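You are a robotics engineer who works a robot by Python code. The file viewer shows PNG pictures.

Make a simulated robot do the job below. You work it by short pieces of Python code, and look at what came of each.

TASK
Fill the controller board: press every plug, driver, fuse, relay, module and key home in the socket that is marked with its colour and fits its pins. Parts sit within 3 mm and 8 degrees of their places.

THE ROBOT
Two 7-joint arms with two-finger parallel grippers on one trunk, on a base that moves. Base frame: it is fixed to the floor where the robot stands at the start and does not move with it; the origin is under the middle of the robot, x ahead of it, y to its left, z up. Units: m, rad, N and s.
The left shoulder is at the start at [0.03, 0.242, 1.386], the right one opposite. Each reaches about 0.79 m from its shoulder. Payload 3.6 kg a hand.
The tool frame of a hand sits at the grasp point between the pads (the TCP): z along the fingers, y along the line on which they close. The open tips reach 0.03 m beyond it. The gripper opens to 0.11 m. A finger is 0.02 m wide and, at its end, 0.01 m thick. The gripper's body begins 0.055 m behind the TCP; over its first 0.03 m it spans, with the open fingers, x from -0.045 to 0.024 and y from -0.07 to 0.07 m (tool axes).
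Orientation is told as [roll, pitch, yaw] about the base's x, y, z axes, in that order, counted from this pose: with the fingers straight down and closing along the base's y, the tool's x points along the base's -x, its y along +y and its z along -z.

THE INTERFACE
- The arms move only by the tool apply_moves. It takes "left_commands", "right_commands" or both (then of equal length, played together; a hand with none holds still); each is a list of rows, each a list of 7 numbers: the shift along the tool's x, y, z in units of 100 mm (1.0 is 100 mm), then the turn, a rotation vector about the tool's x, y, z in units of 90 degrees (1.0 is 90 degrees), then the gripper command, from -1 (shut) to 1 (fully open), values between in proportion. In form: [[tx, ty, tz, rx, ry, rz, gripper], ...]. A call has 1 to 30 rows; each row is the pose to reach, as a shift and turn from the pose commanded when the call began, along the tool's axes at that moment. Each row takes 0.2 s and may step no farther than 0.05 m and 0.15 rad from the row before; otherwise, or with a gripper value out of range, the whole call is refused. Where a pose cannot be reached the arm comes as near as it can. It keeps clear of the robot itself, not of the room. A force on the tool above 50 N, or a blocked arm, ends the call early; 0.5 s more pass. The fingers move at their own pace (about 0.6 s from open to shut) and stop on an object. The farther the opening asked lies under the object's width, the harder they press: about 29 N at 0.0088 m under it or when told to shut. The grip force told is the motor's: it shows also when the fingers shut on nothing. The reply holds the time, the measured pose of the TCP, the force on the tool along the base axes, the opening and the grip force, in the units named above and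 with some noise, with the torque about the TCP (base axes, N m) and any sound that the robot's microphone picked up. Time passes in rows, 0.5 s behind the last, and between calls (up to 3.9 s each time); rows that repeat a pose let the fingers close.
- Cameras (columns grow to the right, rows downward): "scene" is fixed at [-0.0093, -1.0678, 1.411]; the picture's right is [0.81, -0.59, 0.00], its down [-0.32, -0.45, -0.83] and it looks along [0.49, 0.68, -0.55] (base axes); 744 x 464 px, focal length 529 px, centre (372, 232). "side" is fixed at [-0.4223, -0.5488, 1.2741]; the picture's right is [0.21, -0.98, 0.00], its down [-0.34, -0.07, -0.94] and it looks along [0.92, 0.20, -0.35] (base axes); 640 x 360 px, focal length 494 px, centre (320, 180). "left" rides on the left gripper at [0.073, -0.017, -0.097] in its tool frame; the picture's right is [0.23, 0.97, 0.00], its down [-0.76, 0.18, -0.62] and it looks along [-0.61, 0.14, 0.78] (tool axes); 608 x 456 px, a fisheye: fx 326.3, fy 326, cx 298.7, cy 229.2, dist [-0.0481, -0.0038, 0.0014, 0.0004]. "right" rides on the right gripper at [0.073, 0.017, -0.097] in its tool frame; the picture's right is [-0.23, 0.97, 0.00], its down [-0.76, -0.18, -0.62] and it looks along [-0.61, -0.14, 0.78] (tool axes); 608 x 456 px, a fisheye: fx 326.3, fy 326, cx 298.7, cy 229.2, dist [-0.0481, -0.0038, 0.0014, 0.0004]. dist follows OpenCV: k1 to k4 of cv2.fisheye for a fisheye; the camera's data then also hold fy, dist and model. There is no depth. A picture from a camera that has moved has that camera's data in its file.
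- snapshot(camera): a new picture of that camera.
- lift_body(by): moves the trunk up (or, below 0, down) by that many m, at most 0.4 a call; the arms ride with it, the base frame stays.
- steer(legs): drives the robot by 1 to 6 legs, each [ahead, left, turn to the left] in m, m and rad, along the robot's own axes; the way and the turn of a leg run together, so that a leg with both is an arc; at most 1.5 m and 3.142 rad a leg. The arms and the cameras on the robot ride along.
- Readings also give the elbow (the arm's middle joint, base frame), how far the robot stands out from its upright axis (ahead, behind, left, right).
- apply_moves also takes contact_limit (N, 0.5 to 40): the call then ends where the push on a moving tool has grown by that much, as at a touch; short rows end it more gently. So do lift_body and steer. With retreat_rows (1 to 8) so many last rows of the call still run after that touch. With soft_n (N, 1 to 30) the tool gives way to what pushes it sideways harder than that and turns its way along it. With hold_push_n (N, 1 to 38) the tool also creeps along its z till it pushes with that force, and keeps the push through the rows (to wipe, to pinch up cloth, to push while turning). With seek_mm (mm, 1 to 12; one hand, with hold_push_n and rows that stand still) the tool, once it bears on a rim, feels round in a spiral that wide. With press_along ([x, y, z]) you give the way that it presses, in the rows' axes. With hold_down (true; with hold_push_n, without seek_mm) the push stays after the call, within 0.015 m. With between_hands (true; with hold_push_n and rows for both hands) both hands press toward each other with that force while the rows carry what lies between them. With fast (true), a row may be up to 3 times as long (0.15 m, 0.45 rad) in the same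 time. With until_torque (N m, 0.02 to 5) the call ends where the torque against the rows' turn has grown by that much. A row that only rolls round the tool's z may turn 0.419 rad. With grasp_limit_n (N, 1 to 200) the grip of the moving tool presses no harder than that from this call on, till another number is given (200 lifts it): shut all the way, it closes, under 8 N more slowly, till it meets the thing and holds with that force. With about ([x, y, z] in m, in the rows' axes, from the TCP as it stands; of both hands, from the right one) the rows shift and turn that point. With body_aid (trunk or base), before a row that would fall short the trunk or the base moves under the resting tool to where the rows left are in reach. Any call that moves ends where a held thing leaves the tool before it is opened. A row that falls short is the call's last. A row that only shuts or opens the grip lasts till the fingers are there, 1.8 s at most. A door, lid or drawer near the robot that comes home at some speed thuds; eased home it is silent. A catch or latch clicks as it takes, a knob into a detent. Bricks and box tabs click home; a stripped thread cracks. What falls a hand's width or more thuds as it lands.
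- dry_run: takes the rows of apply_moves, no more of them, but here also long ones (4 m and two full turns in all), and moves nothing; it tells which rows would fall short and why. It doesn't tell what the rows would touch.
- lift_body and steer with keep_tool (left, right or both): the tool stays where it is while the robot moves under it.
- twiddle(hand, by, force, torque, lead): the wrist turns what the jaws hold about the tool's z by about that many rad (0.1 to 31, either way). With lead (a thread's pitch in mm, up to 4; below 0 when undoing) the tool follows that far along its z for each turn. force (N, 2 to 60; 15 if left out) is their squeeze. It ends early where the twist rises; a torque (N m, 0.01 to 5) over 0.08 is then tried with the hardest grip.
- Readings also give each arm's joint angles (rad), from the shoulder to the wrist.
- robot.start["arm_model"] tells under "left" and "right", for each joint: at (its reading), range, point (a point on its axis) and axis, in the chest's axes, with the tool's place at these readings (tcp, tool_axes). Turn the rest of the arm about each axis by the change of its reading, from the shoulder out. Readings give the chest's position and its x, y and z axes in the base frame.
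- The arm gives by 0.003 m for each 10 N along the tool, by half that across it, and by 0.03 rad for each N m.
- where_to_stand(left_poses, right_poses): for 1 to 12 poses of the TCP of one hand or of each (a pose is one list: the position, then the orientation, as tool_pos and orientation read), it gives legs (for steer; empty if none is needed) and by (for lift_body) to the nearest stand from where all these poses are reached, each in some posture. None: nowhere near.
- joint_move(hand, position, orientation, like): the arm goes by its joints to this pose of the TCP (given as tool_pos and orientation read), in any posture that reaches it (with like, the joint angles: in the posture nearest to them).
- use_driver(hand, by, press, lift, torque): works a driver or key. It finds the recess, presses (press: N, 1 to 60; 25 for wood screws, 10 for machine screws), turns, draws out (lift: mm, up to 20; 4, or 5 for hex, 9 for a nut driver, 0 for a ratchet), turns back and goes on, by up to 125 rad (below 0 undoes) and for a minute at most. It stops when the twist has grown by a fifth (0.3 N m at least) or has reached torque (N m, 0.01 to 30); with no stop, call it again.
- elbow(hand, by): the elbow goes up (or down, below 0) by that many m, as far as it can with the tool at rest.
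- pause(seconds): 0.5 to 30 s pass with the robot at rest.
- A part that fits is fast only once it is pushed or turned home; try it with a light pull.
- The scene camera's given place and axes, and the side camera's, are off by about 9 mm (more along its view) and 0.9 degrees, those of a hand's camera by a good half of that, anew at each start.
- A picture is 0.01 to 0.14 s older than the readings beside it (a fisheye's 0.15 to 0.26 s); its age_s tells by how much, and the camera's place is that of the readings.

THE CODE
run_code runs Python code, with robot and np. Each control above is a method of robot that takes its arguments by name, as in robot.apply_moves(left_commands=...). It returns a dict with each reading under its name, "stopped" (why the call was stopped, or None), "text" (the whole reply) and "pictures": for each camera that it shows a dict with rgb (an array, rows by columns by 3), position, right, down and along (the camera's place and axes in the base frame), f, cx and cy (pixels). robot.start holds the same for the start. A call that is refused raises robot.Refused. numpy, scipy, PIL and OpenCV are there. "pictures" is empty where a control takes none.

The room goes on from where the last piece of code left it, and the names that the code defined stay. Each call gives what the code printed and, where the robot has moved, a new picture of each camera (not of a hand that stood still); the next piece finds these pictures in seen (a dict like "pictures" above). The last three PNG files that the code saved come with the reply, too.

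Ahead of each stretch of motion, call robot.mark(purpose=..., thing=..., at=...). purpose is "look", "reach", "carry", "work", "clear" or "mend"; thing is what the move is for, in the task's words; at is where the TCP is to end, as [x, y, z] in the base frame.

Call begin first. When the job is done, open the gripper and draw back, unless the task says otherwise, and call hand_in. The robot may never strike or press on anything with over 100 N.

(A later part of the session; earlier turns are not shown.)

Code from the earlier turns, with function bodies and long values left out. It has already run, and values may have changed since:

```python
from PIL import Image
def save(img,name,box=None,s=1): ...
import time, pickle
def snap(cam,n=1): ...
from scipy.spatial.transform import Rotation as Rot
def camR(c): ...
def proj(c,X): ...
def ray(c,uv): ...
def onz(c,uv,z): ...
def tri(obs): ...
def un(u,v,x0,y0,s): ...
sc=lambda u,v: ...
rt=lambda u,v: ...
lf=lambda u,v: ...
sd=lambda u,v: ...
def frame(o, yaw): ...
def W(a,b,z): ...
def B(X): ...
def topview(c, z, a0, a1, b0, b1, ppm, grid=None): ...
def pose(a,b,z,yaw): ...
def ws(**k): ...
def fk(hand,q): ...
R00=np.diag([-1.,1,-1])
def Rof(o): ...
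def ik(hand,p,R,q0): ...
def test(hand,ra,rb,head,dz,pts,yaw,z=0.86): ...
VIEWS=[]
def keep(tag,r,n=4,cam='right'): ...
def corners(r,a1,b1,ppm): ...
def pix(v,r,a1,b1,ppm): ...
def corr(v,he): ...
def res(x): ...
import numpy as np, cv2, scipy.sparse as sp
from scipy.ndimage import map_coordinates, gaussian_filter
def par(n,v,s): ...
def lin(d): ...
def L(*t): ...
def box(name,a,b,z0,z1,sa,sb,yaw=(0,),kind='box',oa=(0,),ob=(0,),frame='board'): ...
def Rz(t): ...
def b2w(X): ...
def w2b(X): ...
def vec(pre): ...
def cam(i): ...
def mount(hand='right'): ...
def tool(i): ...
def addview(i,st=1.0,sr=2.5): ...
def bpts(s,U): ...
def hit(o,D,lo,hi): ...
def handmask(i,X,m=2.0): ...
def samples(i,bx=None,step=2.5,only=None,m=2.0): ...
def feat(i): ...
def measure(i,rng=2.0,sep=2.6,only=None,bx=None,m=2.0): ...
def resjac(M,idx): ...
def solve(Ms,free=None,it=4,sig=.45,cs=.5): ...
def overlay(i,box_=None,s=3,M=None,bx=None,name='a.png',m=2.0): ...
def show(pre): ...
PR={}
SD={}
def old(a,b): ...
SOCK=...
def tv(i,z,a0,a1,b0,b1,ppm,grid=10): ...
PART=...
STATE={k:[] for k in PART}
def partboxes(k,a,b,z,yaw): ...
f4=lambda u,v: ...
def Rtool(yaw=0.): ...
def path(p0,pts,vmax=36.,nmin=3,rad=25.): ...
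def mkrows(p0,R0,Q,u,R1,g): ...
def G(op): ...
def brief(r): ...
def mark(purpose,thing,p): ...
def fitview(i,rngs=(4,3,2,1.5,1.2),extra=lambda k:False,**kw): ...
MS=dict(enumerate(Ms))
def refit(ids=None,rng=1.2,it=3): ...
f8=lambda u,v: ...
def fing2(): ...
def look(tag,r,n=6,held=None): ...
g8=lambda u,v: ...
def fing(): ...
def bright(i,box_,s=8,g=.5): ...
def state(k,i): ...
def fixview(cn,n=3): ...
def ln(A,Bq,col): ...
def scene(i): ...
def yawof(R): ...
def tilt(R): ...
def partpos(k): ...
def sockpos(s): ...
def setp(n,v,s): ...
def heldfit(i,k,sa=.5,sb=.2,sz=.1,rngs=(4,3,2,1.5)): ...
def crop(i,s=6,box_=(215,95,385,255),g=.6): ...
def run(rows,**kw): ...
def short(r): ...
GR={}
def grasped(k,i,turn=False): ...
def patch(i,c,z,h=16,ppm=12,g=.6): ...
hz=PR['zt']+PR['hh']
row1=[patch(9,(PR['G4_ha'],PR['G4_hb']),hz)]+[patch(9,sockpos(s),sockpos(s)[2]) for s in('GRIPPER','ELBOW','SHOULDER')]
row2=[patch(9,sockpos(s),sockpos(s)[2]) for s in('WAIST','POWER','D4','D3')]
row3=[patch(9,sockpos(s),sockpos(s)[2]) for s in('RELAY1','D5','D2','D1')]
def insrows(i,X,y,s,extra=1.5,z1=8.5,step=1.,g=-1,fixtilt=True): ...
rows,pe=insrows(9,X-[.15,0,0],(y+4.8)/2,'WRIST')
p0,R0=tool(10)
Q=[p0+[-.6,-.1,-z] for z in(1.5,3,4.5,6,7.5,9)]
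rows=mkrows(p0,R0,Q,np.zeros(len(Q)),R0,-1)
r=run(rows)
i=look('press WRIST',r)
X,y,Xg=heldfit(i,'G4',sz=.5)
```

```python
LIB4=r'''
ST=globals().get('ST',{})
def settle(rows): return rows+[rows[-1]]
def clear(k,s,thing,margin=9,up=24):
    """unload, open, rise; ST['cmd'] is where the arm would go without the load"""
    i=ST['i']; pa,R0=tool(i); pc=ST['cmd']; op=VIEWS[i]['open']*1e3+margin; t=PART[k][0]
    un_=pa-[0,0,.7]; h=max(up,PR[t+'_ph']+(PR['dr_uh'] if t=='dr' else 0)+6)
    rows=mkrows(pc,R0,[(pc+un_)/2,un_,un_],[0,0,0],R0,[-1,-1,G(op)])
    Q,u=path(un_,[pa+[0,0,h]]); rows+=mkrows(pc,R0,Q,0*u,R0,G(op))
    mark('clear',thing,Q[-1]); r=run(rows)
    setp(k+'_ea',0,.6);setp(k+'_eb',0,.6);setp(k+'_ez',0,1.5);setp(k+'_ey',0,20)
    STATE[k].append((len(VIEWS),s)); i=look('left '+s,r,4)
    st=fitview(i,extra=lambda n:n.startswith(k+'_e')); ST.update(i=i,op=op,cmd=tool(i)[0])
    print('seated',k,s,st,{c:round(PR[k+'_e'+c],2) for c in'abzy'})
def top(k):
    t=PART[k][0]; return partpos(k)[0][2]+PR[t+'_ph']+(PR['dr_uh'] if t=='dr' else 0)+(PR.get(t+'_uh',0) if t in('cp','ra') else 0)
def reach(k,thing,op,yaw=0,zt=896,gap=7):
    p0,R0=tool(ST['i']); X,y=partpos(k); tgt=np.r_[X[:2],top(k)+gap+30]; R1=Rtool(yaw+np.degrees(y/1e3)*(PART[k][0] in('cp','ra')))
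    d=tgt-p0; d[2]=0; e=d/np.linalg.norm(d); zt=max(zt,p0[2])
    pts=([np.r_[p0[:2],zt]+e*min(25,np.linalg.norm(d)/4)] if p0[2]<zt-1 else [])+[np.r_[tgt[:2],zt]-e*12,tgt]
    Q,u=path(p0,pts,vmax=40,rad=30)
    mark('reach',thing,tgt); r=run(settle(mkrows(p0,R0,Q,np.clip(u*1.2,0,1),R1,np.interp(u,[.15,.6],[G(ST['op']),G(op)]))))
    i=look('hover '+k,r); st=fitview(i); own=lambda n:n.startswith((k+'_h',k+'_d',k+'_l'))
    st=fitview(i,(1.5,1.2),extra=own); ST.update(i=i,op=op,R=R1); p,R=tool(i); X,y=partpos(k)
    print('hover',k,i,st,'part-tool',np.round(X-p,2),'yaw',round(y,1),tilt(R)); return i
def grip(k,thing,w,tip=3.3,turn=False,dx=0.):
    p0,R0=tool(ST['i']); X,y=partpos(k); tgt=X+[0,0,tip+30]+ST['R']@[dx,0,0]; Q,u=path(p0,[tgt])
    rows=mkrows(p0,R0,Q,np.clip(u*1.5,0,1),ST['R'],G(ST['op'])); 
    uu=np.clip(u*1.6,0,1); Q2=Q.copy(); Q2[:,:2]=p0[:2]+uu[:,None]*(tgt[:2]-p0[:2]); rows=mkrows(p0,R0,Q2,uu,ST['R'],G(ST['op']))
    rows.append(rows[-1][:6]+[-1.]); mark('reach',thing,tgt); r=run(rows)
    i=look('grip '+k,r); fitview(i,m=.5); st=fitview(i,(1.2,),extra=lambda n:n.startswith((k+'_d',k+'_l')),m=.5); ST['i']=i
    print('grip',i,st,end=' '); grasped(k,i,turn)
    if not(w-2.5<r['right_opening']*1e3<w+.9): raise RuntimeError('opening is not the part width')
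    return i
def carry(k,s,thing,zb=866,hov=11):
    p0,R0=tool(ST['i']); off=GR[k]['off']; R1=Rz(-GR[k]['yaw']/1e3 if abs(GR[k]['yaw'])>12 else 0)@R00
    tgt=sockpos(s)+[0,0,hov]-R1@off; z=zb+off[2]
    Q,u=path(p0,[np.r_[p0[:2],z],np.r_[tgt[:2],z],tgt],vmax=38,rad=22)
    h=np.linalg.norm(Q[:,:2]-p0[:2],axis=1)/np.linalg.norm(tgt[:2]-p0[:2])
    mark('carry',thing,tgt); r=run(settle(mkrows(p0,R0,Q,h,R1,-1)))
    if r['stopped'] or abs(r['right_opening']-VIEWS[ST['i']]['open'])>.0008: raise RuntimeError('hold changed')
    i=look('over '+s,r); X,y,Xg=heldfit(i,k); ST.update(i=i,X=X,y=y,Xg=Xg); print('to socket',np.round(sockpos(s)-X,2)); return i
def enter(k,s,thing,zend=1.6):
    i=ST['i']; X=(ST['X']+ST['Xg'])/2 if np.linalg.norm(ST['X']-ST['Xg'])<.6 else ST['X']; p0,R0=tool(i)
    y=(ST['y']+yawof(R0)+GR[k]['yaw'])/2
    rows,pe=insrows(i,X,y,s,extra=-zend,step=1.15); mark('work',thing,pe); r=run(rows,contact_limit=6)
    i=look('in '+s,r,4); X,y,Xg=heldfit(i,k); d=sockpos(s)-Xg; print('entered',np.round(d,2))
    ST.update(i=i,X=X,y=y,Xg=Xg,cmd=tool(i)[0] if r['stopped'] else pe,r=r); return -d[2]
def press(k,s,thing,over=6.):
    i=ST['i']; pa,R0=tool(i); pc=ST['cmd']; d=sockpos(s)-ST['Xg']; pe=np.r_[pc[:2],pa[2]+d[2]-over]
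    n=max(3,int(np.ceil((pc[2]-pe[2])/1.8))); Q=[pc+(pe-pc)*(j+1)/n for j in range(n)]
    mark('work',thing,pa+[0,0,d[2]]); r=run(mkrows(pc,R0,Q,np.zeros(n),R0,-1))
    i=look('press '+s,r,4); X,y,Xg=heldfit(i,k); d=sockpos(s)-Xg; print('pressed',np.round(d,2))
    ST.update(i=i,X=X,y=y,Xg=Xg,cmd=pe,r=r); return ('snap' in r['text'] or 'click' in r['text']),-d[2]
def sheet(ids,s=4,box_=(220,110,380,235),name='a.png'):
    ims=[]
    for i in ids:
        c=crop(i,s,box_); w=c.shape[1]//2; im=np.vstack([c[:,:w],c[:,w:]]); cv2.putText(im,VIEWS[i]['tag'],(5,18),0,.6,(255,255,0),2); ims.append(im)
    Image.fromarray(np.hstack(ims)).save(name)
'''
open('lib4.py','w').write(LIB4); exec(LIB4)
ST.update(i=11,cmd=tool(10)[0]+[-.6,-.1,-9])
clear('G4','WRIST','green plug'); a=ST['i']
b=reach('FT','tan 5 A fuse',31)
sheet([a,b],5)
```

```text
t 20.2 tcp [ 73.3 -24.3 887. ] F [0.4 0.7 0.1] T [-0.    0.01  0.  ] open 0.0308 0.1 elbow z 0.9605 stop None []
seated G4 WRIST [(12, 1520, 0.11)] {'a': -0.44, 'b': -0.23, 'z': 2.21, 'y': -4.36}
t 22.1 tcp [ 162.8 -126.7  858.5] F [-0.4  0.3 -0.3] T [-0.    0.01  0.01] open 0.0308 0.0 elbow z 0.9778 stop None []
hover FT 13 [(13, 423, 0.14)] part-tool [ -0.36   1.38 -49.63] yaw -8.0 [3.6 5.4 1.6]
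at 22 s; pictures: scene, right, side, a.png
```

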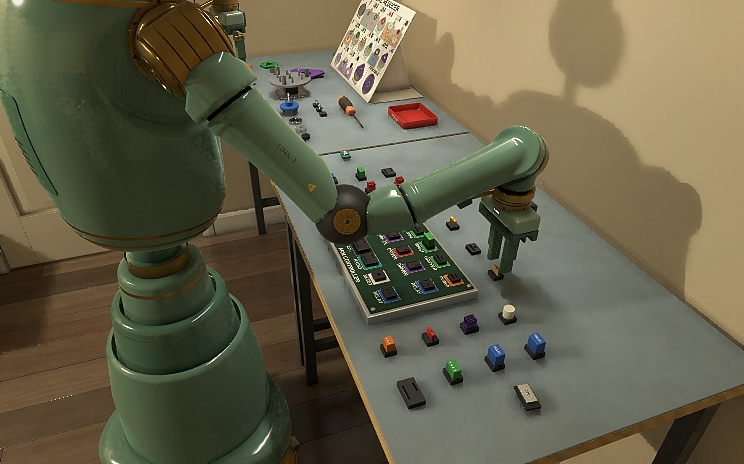

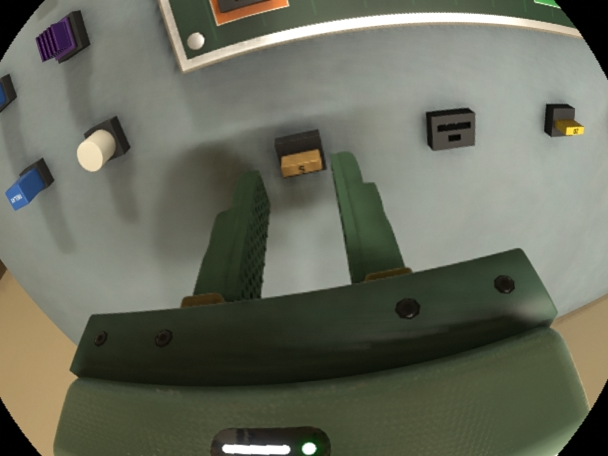

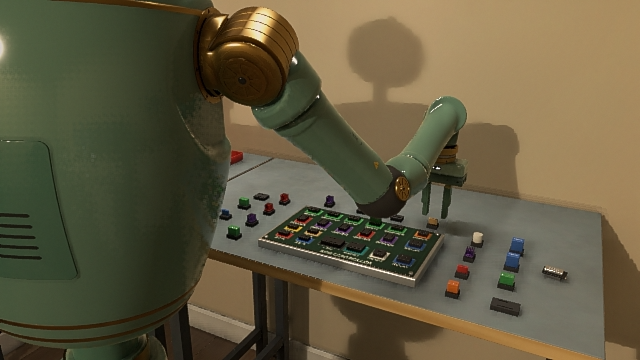

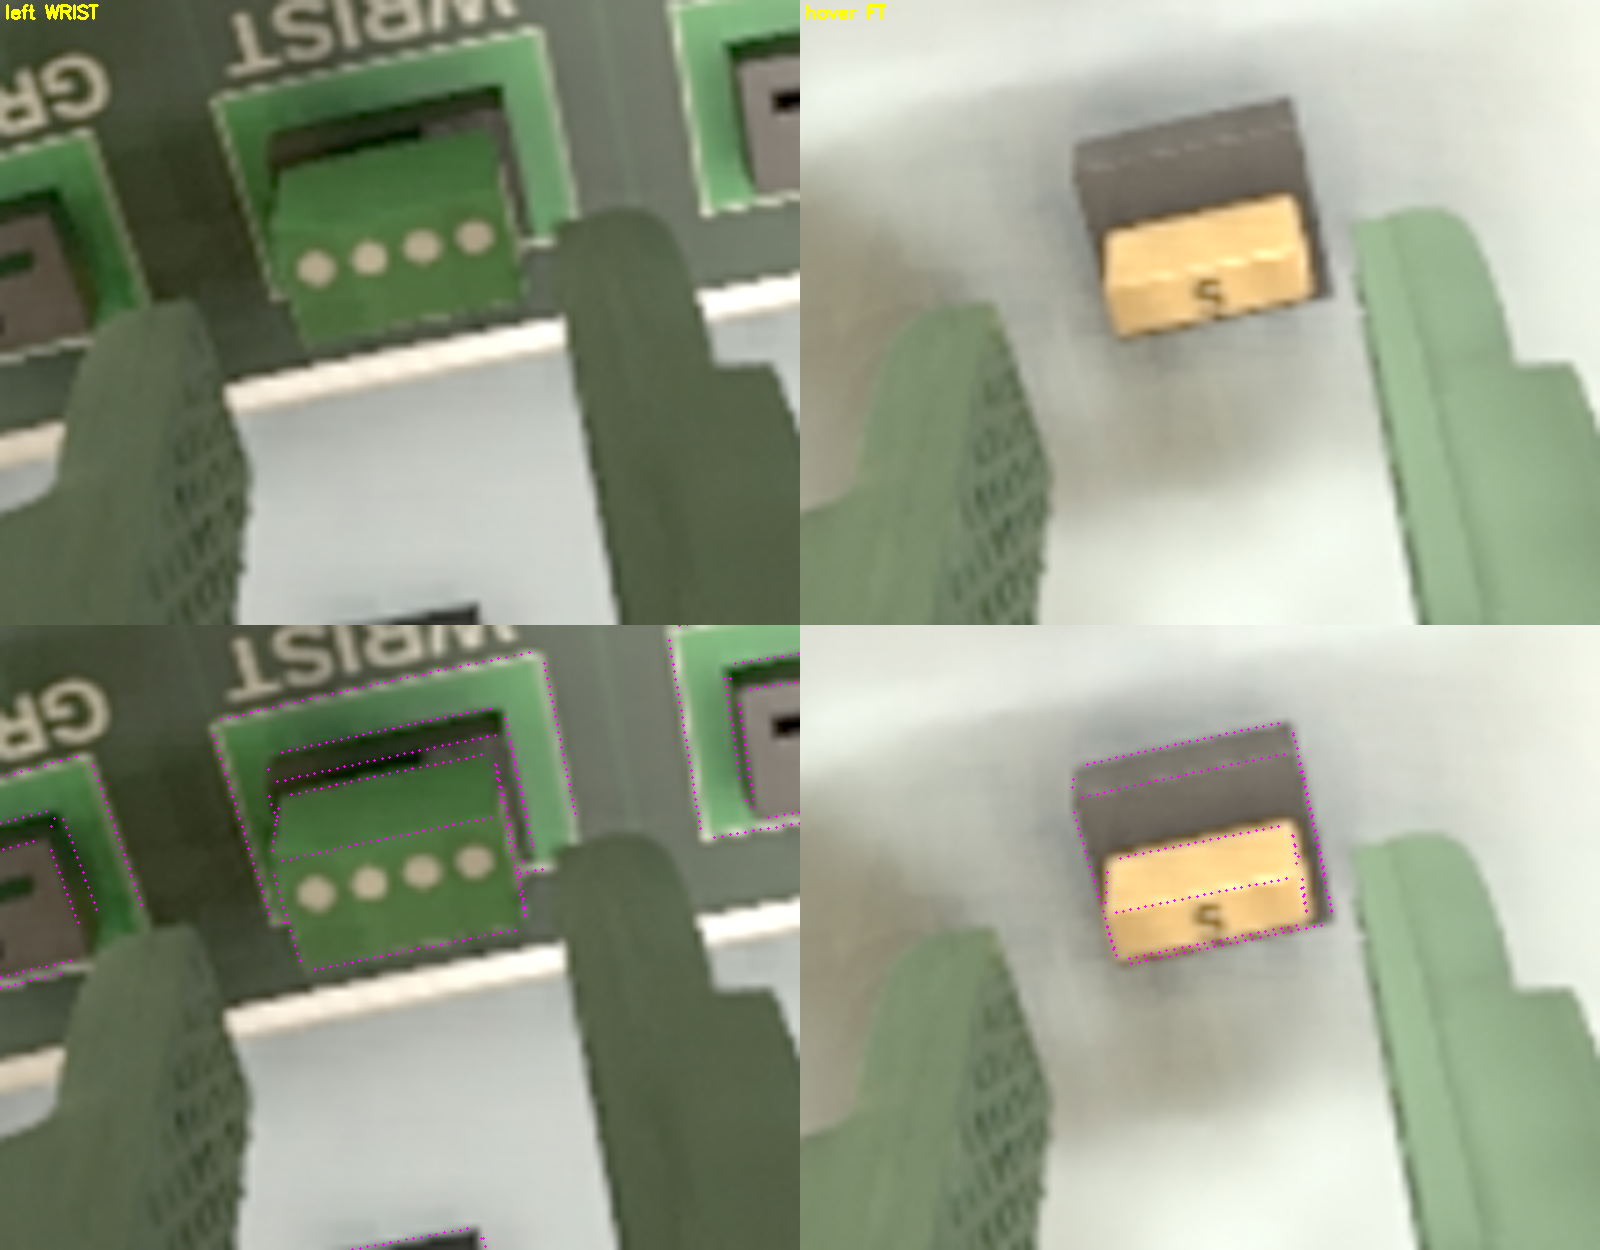

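```python
def fixcheck(ks,cn='scene',ids=(),s=14,h=16):
    q=snap(cn,2); q.update(tag='check',hand=cn); VIEWS.append(q); i=len(VIEWS)-1; addview(i,.01,.01); ims=[]
    for k in ks:
        for rng in(1.5,1.2):
            Mx=[measure(j,rng,sep=2.2,only=lambda n:n in('p_'+k,'u_'+k)) for j in [i]+list(ids)]
            st=solve(Mx,free=lambda n:n.startswith(k+'_e'),cs=.4)
        print(k,st,{c:(round(PR[k+'_e'+c],2),round(float(SD[k+'_e'+c]),2)) for c in'abzy'})
        uv=proj(cam(i),sockpos(state(k,i))+[0,0,5]).astype(int); c=crop(i,s,(uv[0]-h,uv[1]-h,uv[0]+h,uv[1]+h)); w=c.shape[1]//2; ims.append(np.vstack([c[:,:w],c[:,w:]]))
    Image.fromarray(np.hstack(ims)).save('b.png'); return i
fixcheck(['G4'],ids=[12])
print(refit()); show('p4');show('fu');show('G4');show('FT');show('z');show('hh');show('eb')
```

```text
G4 [(14, 9, 0.12), (12, 52, 0.25)] {'a': (-0.13, 0.25), 'b': (-0.37, 0.14), 'z': (1.53, 0.52), 'y': (-3.67, 9.03)}
[(0, 626, 0.2), (1, 751, 0.15), (2, 1415, 0.14), (3, 585, 0.14), (4, 577, 0.09), (5, 584, 0.08), (6, 421, 0.14), (7, 320, 0.14), (8, 565, 0.08), (9, 1457, 0.09), (10, 1448, 0.09), (11, 1489, 0.1), (12, 1519, 0.1), (13, 423, 0.1)]
{'p4_ma': (26.2, 0.05), 'p4_mb': (36.47, 0.06), 'p4_sa': (15.27, 0.05), 'p4_sb': (25.67, 0.06), 'p4_sh': (8.07, 0.05), 'p4_ha': (19.95, 0.08), 'p4_hb': (26.86, 0.1), 'p4_pa': (12.53, 0.07), 'p4_pb': (22.59, 0.11), 'p4_ph': (15.59, 0.1)}
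{'fu_ma': (23.44, 0.11), 'fu_mb': (32.79, 0.18), 'fu_sa': (13.28, 0.13), 'fu_sb': (21.92, 0.16), 'fu_sh': (8.09, 0.13), 'fu_ha': (19.89, 0.06), 'fu_hb': (23.05, 0.06), 'fu_pa': (5.14, 0.05), 'fu_pb': (18.84, 0.09), 'fu_ph': (12.27, 0.08)}
{'G4_ha': (160.49, 0.37), 'G4_hb': (-41.41, 0.34), 'G4_da': (0.13, 0.06), 'G4_db': (0.13, 0.09), 'G4_dy': (5.66, 4.36), 'G4_ea': (-0.34, 0.32), 'G4_eb': (-0.25, 0.18), 'G4_ez': (2.0, 0.68), 'G4_ey': (-3.09, 8.83)}
{'FT_ha': (160.48, 0.37), 'FT_hb': (-125.14, 0.37), 'FT_da': (0.18, 0.06), 'FT_db': (-0.2, 0.08), 'FT_dy': (0.29, 5.35)}
{'zb': (820.21, 0.93), 'zt': (800.06, 0.94)}
{'hh': (8.89, 0.05)}
{'eb': (0.42, 0.02)}
at 22 s; pictures: b.png
```

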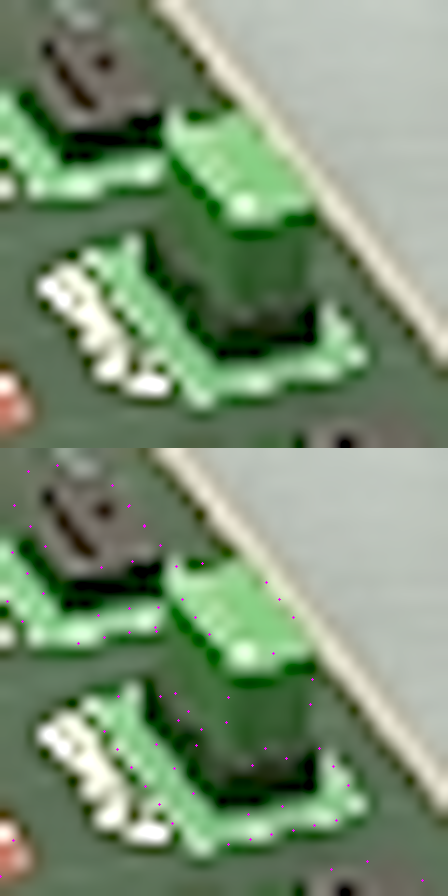

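```python
def dots(i,X0,R=np.eye(3),n=4,pitch=5.08):
    c=cam(i); f=gaussian_filter(VIEWS[i]['f32'][...,0],.6); out=[]
    for j in range(n):
        uv=proj(c,X0+R@[0,(j-(n-1)/2)*pitch,0])
        for it in range(6):
            yy,xx=np.mgrid[-5:5.01:.25,-5:5.01:.25]; p=map_coordinates(f,[yy+uv[1],xx+uv[0]],order=3); m=np.hypot(xx,yy)<5
            lo,hi=np.percentile(p[m],10),np.percentile(p[m],95); w=np.clip((p-lo)/(hi-lo)*4-1.5,0,1)*m
            uv=uv+[(w*xx).sum()/w.sum(),(w*yy).sum()/w.sum()]
        out.append(uv)
    return np.array(out)
Xh=partpos('G4')[0]+[-2.6,0,PR['p4_ph']]
for i in(4,5,8):
    d=dots(i,Xh); X=onz(cam(i),d,Xh[2]); print(i,np.round(X.mean(0)-partpos('G4')[0],2),np.round(np.diff(X[:,1]),3),round(X[3,1]-X[0,1],3))
for i in(11,12):
    Xs=sockpos('WRIST')+[-2.2,0,PR['p4_ph']]; d=dots(i,Xs); X=onz(cam(i),d,Xs[2]); print(i,np.round(X.mean(0)-sockpos('WRIST'),2),np.round(np.diff(X[:,1]),3),round(X[3,1]-X[0,1],3))
for i in(8,9,10,11):
    p,R=tool(i); print(i,np.round(dots(i,p+R@GR['G4']['off']+[-2.6,0,15.6]).mean(0),2), np.round(p+R@GR['G4']['off']-sockpos('WRIST'),2))
```

```text
4 [-1.79 -0.22 15.59] [5.241 5.219 5.288] 15.748
5 [-1.7  -0.15 15.59] [5.274 5.254 5.16 ] 15.687
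8 [-1.5  -0.69 15.59] [5.055 5.243 5.151] 15.449
11 [-0.82 -0.64 15.59] [5.043 5.256 5.188] 15.487
12 [-1.33 -0.52 15.59] [5.333 5.23  5.2  ] 15.763
8 [297.31 188.4 ] [ 89.04 -19.57 -19.26]
9 [297.35 188.37] [-1.59  0.5  11.38]
10 [297.33 188.36] [0.54 0.17 3.28]
11 [297.33 188.37] [0.5  0.15 0.23]
at 22 s; pictures: none, as the robot has not moved
```

```python
setp('G4_ez',.2,.2)
k,s,th='FT','F5','tan 5 A fuse'
a=grip(k,th,PR['fu_pb'],tip=2.8); b=carry(k,s,th)
sheet([a,b],5)
```

```text
t 23.5 tcp [ 160.1 -125.8  842.1] F [ 0.6  0.3 -0.6] T [ 0.01 -0.03  0.01] open 0.018 28.7 elbow z 0.9691 stop None []
grip 15 [(15, 458, 0.11)] in hand [-0.48 -0.58 32.68] 5.1
t 26.6 tcp [-26.7  78.5 870.9] F [ 0.3  0.4 -1.1] T [-0.01  0.02  0.  ] open 0.018 28.9 elbow z 0.9455 stop None []
view 16 [(16, 1405, 0.22)] [(16, 37, 0.21)] part fit minus grasp [ 0.09 -0.   -0.01] yaw -4.3 vs 2.4 tool [-28.2   80.94 872.48] [ 1.  -1.9 -2.7]
to socket [  0.9   -1.57 -11.49]
at 27 s; pictures: scene, right, side, a.png
```

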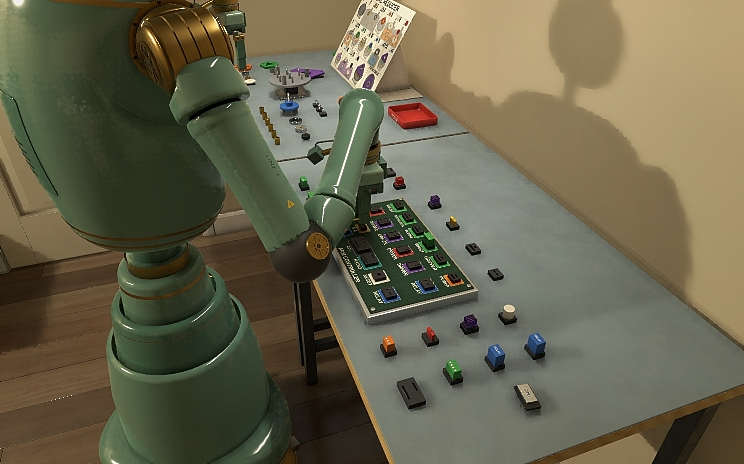

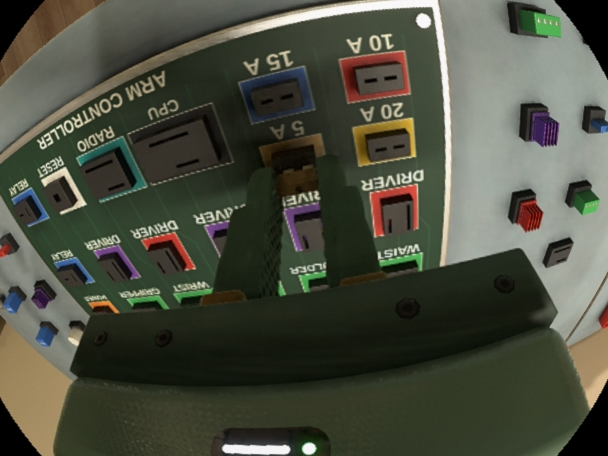

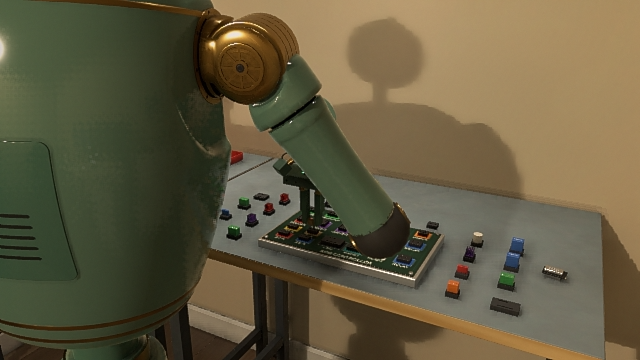

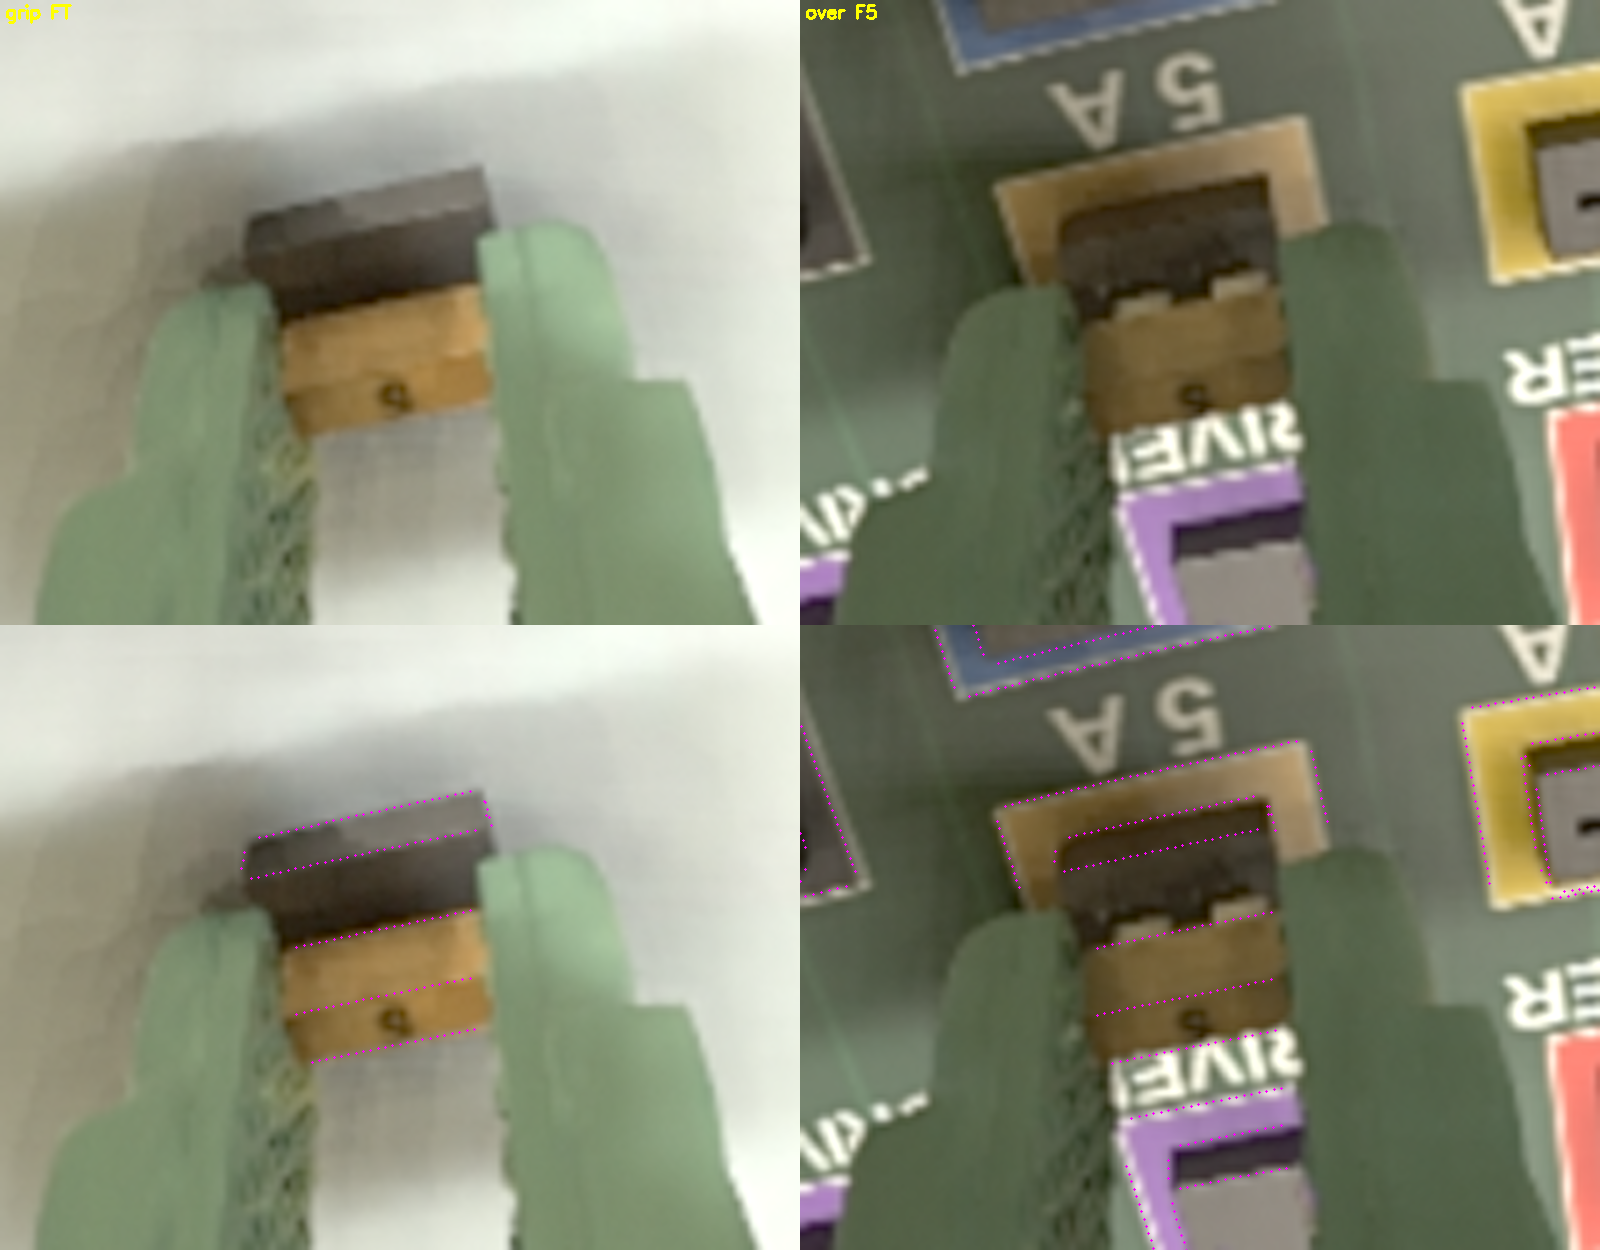

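```python
t0=time.time()
print(refit([16])[-1],refit([16])[-1],time.time()-t0)
p,R=tool(16); c=cam(16)
bl=np.array([un(u-800,v,220,110,5) for u,v in[(1113,303),(1167,292),(1213,282),(1267,271)]])
d=ray(c,bl); Xg=p+R@GR['FT']['off']; t=(Xg[0]-.3-c['position'][0])/d[:,0]; Xb=c['position']+d*t[:,None]
print(np.round((Xb-p)@R,2),np.round(((Xb-p)@R).mean(0),2),GR['FT']['off'])
Image.fromarray(np.hstack([patch(16,sockpos(s),sockpos(s)[2],h=h,ppm=pp) for s,h,pp in[('F15',16,12),('F10',16,12),('CPU',24,8),('RADIO',24,8),('RESET',16,12)]])).save('a.png')
```

```text
(16, 1389, 0.13) (16, 1371, 0.13) 3.39436674118042
[[-0.18 -8.12 40.14]
 [-0.17 -2.7  40.02]
 [-0.16  1.88 40.09]
 [-0.14  7.22 40.08]] [-0.16 -0.43 40.08] [-0.47968136 -0.57688634 32.68367783]
at 27 s; pictures: a.png
```

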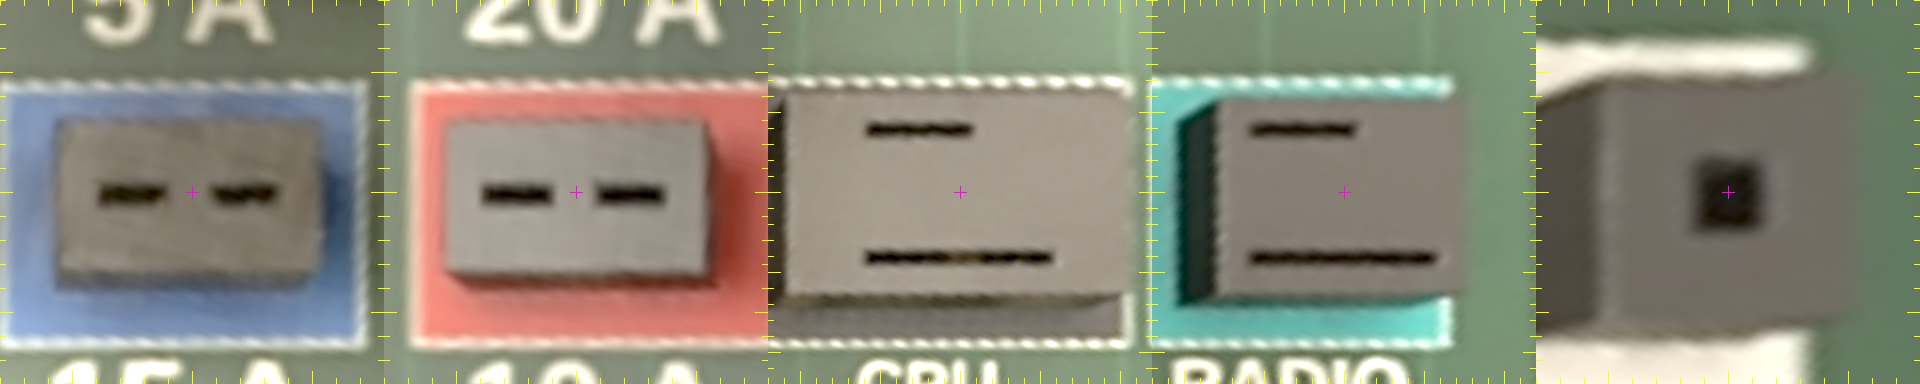

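```python
GR['FT']['off'][1]=-.43
X,y,Xg=heldfit(16,'FT'); ST.update(i=16,X=X,y=y,Xg=Xg); print(np.round(sockpos('F5')-X,2))
h=enter(k,s,th); a=ST['i']; ids=[a]
if h<5: print(press(k,s,th)); ids.append(ST['i'])
sheet(ids,5)
```

```text
view 16 [(16, 1385, 0.13)] [(16, 37, 0.23)] part fit minus grasp [ 0.09 -0.   -0.01] yaw -4.1 vs 2.3 tool [-28.17  80.88 872.4 ] [ 0.9 -2.3 -2.8]
[  0.89  -1.75 -11.46]
t 28.9 tcp [-25.8  76.3 865.2] F [-0.1 -0.4 -3.3] T [-0.02  0.01  0.05] open 0.018 29.2 elbow z 0.9434 stop stopped in row 8 (right hand): the force on the tool changed by as much as was asked; the commanded pose now lies on the row's line, as far along as the tool got ["stopped in row 8 (right hand): the force on the tool changed by as much as was asked; the commanded pose now lies on the row's line, as far along as the tool got"]
view 17 [(17, 1359, 0.15)] [(17, 32, 0.2)] part fit minus grasp [-0.01  0.   -0.  ] yaw -1.6 vs 2.2 tool [-27.07  79.18 864.25] [-0.8 -1.  -3. ]
entered [-0.08 -0.   -3.31]
t 30.3 tcp [-26.   78.1 860.3] F [ 0.6  0.7 10.8] T [ 0.03 -0.01  0.02] open 0.018 28.9 elbow z 0.9399 stop None ['heard: snap']
view 18 [(18, 1347, 0.16)] [(18, 13, 0.12)] part fit minus grasp [-0.06  0.   -0.  ] yaw -2.9 vs 2.0 tool [-27.14  79.39 860.01] [ 0.3 -4.5 -3.1]
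pressed [-0.13 -0.25  0.92]
(True, np.float64(-0.9248404528825631))
at 30 s; pictures: scene, right, side, a.png
```

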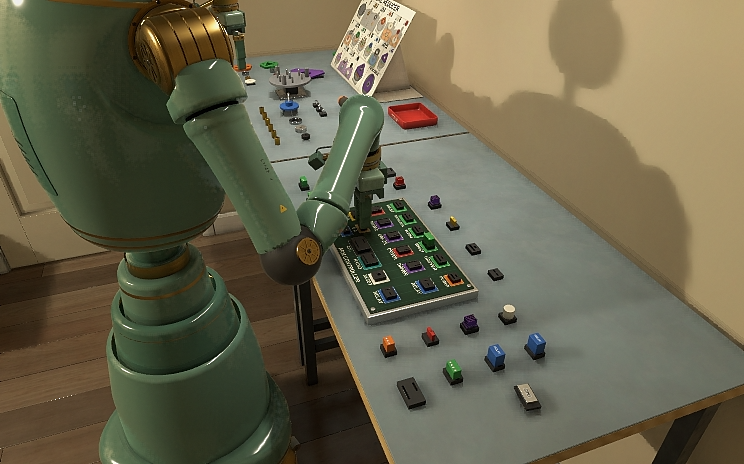

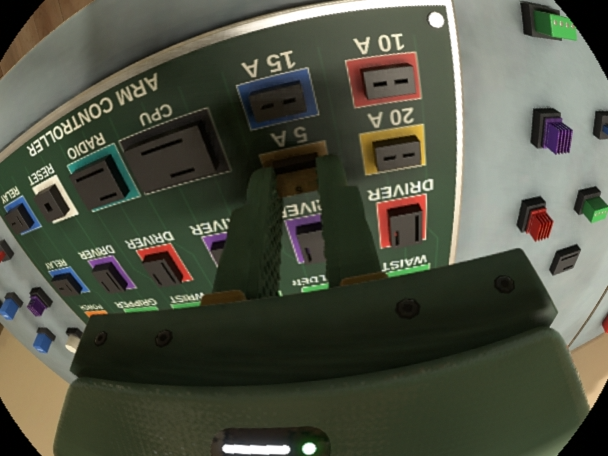

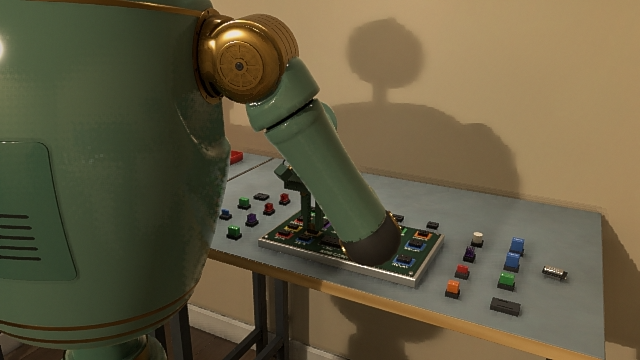

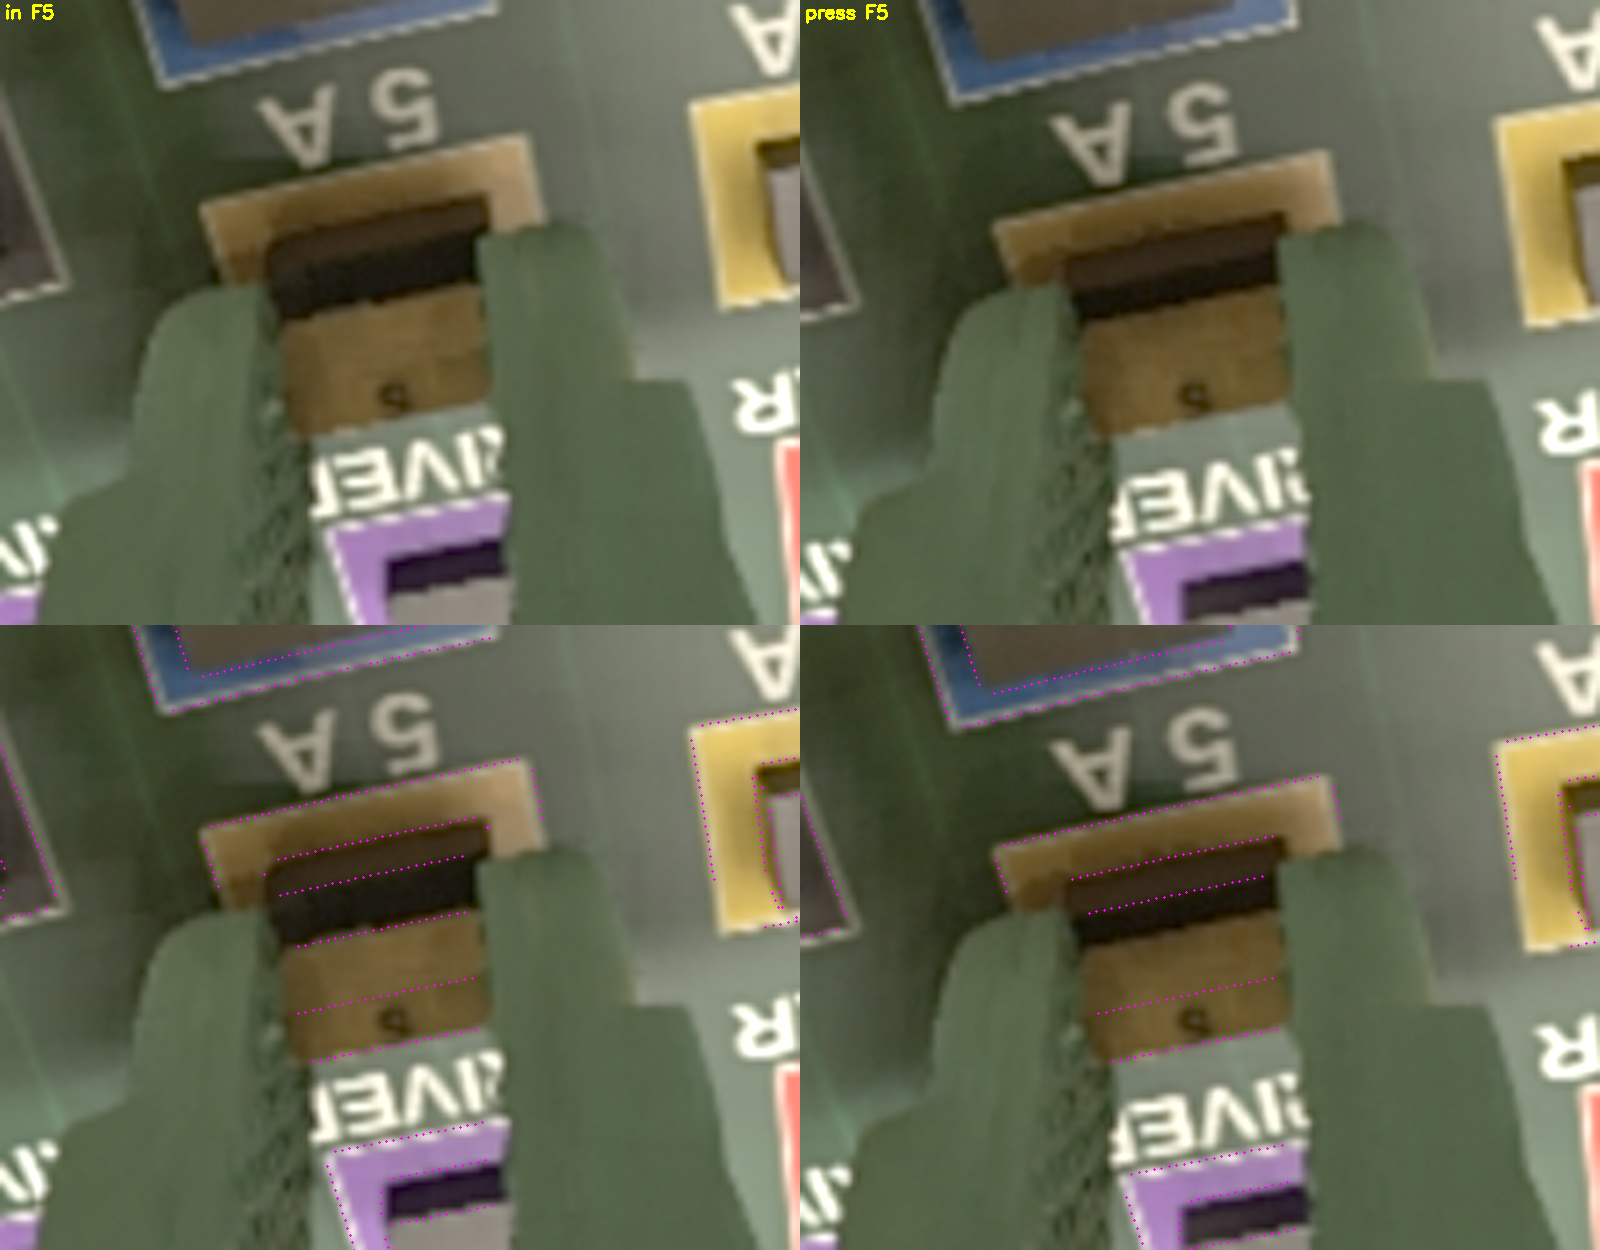

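```python
LIB5=r'''
def grasped(k,i,turn=False):
    p,R=tool(i); X,y=partpos(k); off=R.T@(X-p); raw=off[1]; off[1]=-.3
    GR[k]=dict(off=off.copy(),yaw=y-yawof(R),turn=turn,i=i); print('in hand',np.round(off,2),round(raw,2),round(GR[k]['yaw'],1))
def quiet(f,*a,**k):
    import io,contextlib
    with contextlib.redirect_stdout(io.StringIO()): return f(*a,**k)
def short(r):
    ex=[l for l in r['text'].split('\n') if not l.startswith(('left','right_','right joints','trunk','robot x','stands','chest','t:','stopped'))]
    Rb=Rz(PR['oyaw']/1e3); F=np.array(r['right_contact_force'])@Rb
    print('> t',r['t'],'F',np.round(F,1),'open',r['right_opening'],'elbow z',r['right_elbow'][2],(r['stopped'] or '')[:75],*ex)
def heldfit(i,k,sa=.5,sb=.2,sz=.1,rngs=(4,3,2,1.5),_h=globals().get('_heldfit') or heldfit):
    out=quiet(_h,i,k,sa,sb,sz,rngs); VIEWS[i]['note']=np.round(out[0]-out[2],2); return out
_heldfit=heldfit.__defaults__[-1]
def over(k,s):
    i=ST['i']; refit([i]); quiet(grasped,k,GR[k]['i'],GR[k]['turn']); X,y,Xg=heldfit(i,k); ST.update(X=X,y=y,Xg=Xg)
    print('over',s,'go',np.round(sockpos(s)-Xg,2),'fit-grasp',VIEWS[i]['note'],'yaw',round(y,1),'res',round(float(np.median(np.abs(MS[i]['r']))),2),tilt(tool(i)[1]))
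    if np.linalg.norm(X-Xg)>.7 or np.linalg.norm((sockpos(s)-X)[:2])>4.5: raise RuntimeError('look first')
def put(k,s,th):
    ids=[GR[k]['i']]
    try:
        carry(k,s,th); ids.append(ST['i']); over(k,s); h=enter(k,s,th); MS.pop(ST['i']); 
        if h>4.8: ids.append(ST['i']); raise RuntimeError('not in')
        ok,h=press(k,s,th); MS.pop(ST['i']); ids.append(ST['i'])
        if not ok or h>1.2: raise RuntimeError('no snap')
        ST['last']=(k,s,th)
    finally: sheet(ids,3)
def fetch(k,th,w,tip=3.3,go=True):
    if ST.get('last'): clear(*ST['last']); ST['last']=None
    i=reach(k,th,w+12); refit([i]); refit([i])
    if np.linalg.norm((partpos(k)[0]-tool(i)[0])[:2])>4.5: raise RuntimeError('look first')
    if go: grip(k,th,w,tip)
'''
open('lib5.py','w').write(LIB5); exec(LIB5)
for j in(10,11,17,18): MS.pop(j,None)
ST['last']=('FT','F5','tan 5 A fuse')
fetch('FY','yellow 20 A fuse',PR['fu_pb'],2.8); put('FY','F20','yellow 20 A fuse')
```

```text
> t 32.4 F [0.2 0.2 0. ] open 0.0268 elbow z 0.9562 
seated FT F5 [(19, 1453, 0.13)] {'a': 0.08, 'b': 0.08, 'z': -0.67, 'y': -0.69}
> t 34.6 F [-0.3 -0.2  1. ] open 0.0307 elbow z 0.965 
hover FY 20 [(20, 655, 0.09)] part-tool [ -0.08  -1.25 -49.7 ] yaw 9.1 [1.9 6.6 2.6]
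> t 36.1 F [ 0.1  0.2 -0.2] open 0.0178 elbow z 0.9527 
grip 21 [(21, 645, 0.1)] in hand [ 1.49 -0.3  31.45] 0.63 -0.4
> t 38.8 F [-1.2  0.3 -0.2] open 0.0178 elbow z 0.9488 
to socket [  0.37   0.38 -12.67]
over F20 go [  0.51   0.36 -12.71] fit-grasp [ 0.14 -0.    0.01] yaw -5.5 res 0.13 [-1.6  4.  -6. ]
> t 40.9 F [-1.3 -1.4 -0.6] open 0.0178 elbow z 0.9419 stopped in row 8 (right hand): the force on the tool changed by as much as 
entered [ 0.1  -0.59 -3.9 ]
> t 42.2 F [-0.1 -2.4 12.8] open 0.0178 elbow z 0.9369  heard: snap
pressed [ 0.08 -0.65  0.08]
at 42 s; pictures: scene, right, side, a.png
```

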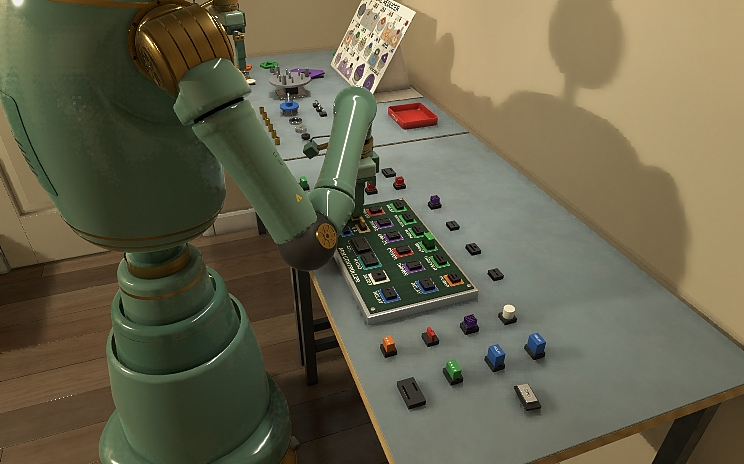

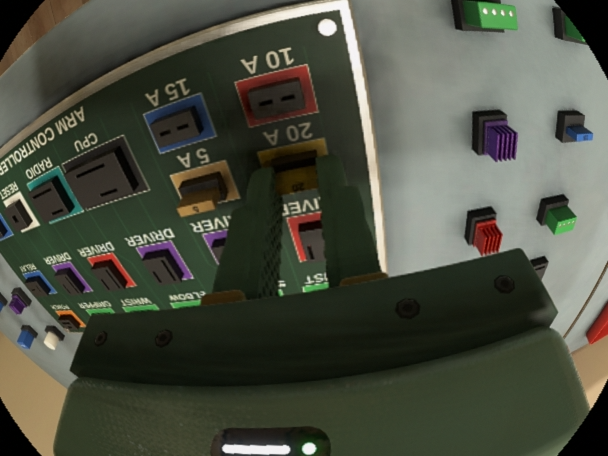

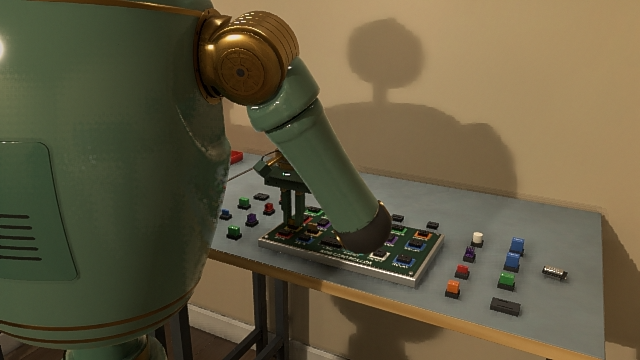

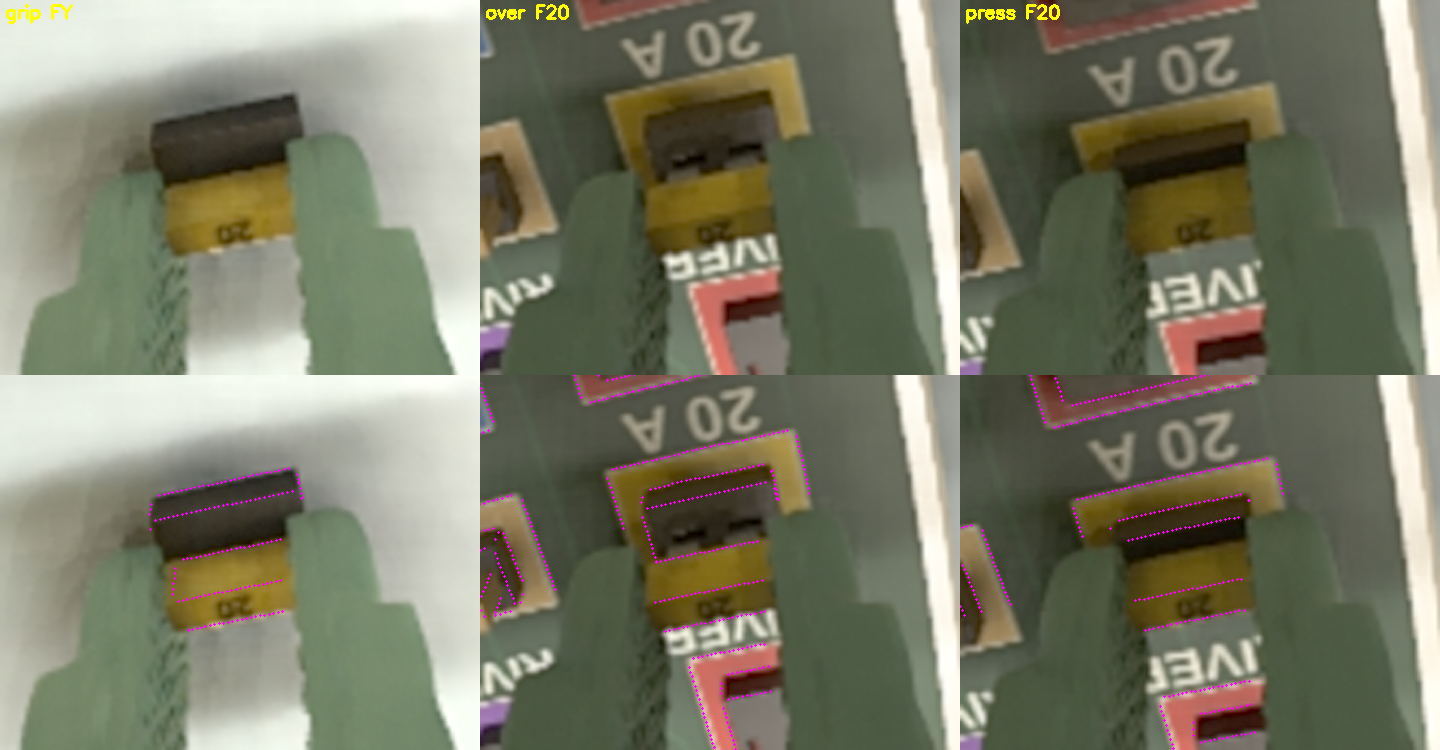

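```python
LIB4=LIB4.replace("np.r_[tgt[:2],zt]-e*12","np.r_[tgt[:2],zt]"); 
src=LIB4[LIB4.index('def reach'):LIB4.index('def grip')]; exec(src)
fetch('P2','purple driver',PR['dr_pb'],go=False); i=ST['i']
show('dr'); show('P2')
Image.fromarray(crop(i,10,(255,110,350,210))).save('a.png')
Image.fromarray(np.vstack([crop(16,10,(505,90,585,160)),crop(4,10,(528,85,608,155))])).save('b.png')
```

```text
> t 44.2 F [-0.8  0.3  0.2] open 0.0267 elbow z 0.9578 
seated FY F20 [(25, 1329, 0.13)] {'a': -0.1, 'b': 0.44, 'z': -0.96, 'y': 14.62}
> t 46.6 F [-0.6  0.2  0.4] open 0.028 elbow z 0.9711 
hover P2 26 [(26, 691, 0.12)] part-tool [ -0.21   0.5  -54.63] yaw -9.0 [-2.   2.8  2. ]
{'dr_ma': (34.01, 0.05), 'dr_mb': (29.23, 0.05), 'dr_sa': (23.57, 0.05), 'dr_sb': (18.38, 0.04), 'dr_sh': (7.95, 0.04), 'dr_ha': (24.34, 0.06), 'dr_hb': (19.99, 0.08), 'dr_pa': (19.87, 0.12), 'dr_pb': (16.25, 0.1), 'dr_ph': (3.52, 0.08), 'dr_ua': (15.62, 0.06), 'dr_ub': (12.86, 0.05), 'dr_uh': (12.69, 0.08)}
{'P2_ha': (160.28, 0.36), 'P2_hb': (133.23, 0.36), 'P2_da': (-0.07, 0.06), 'P2_db': (0.6, 0.07), 'P2_dy': (-4.5, 4.36)}
at 47 s; pictures: scene, right, side, a.png, b.png
```

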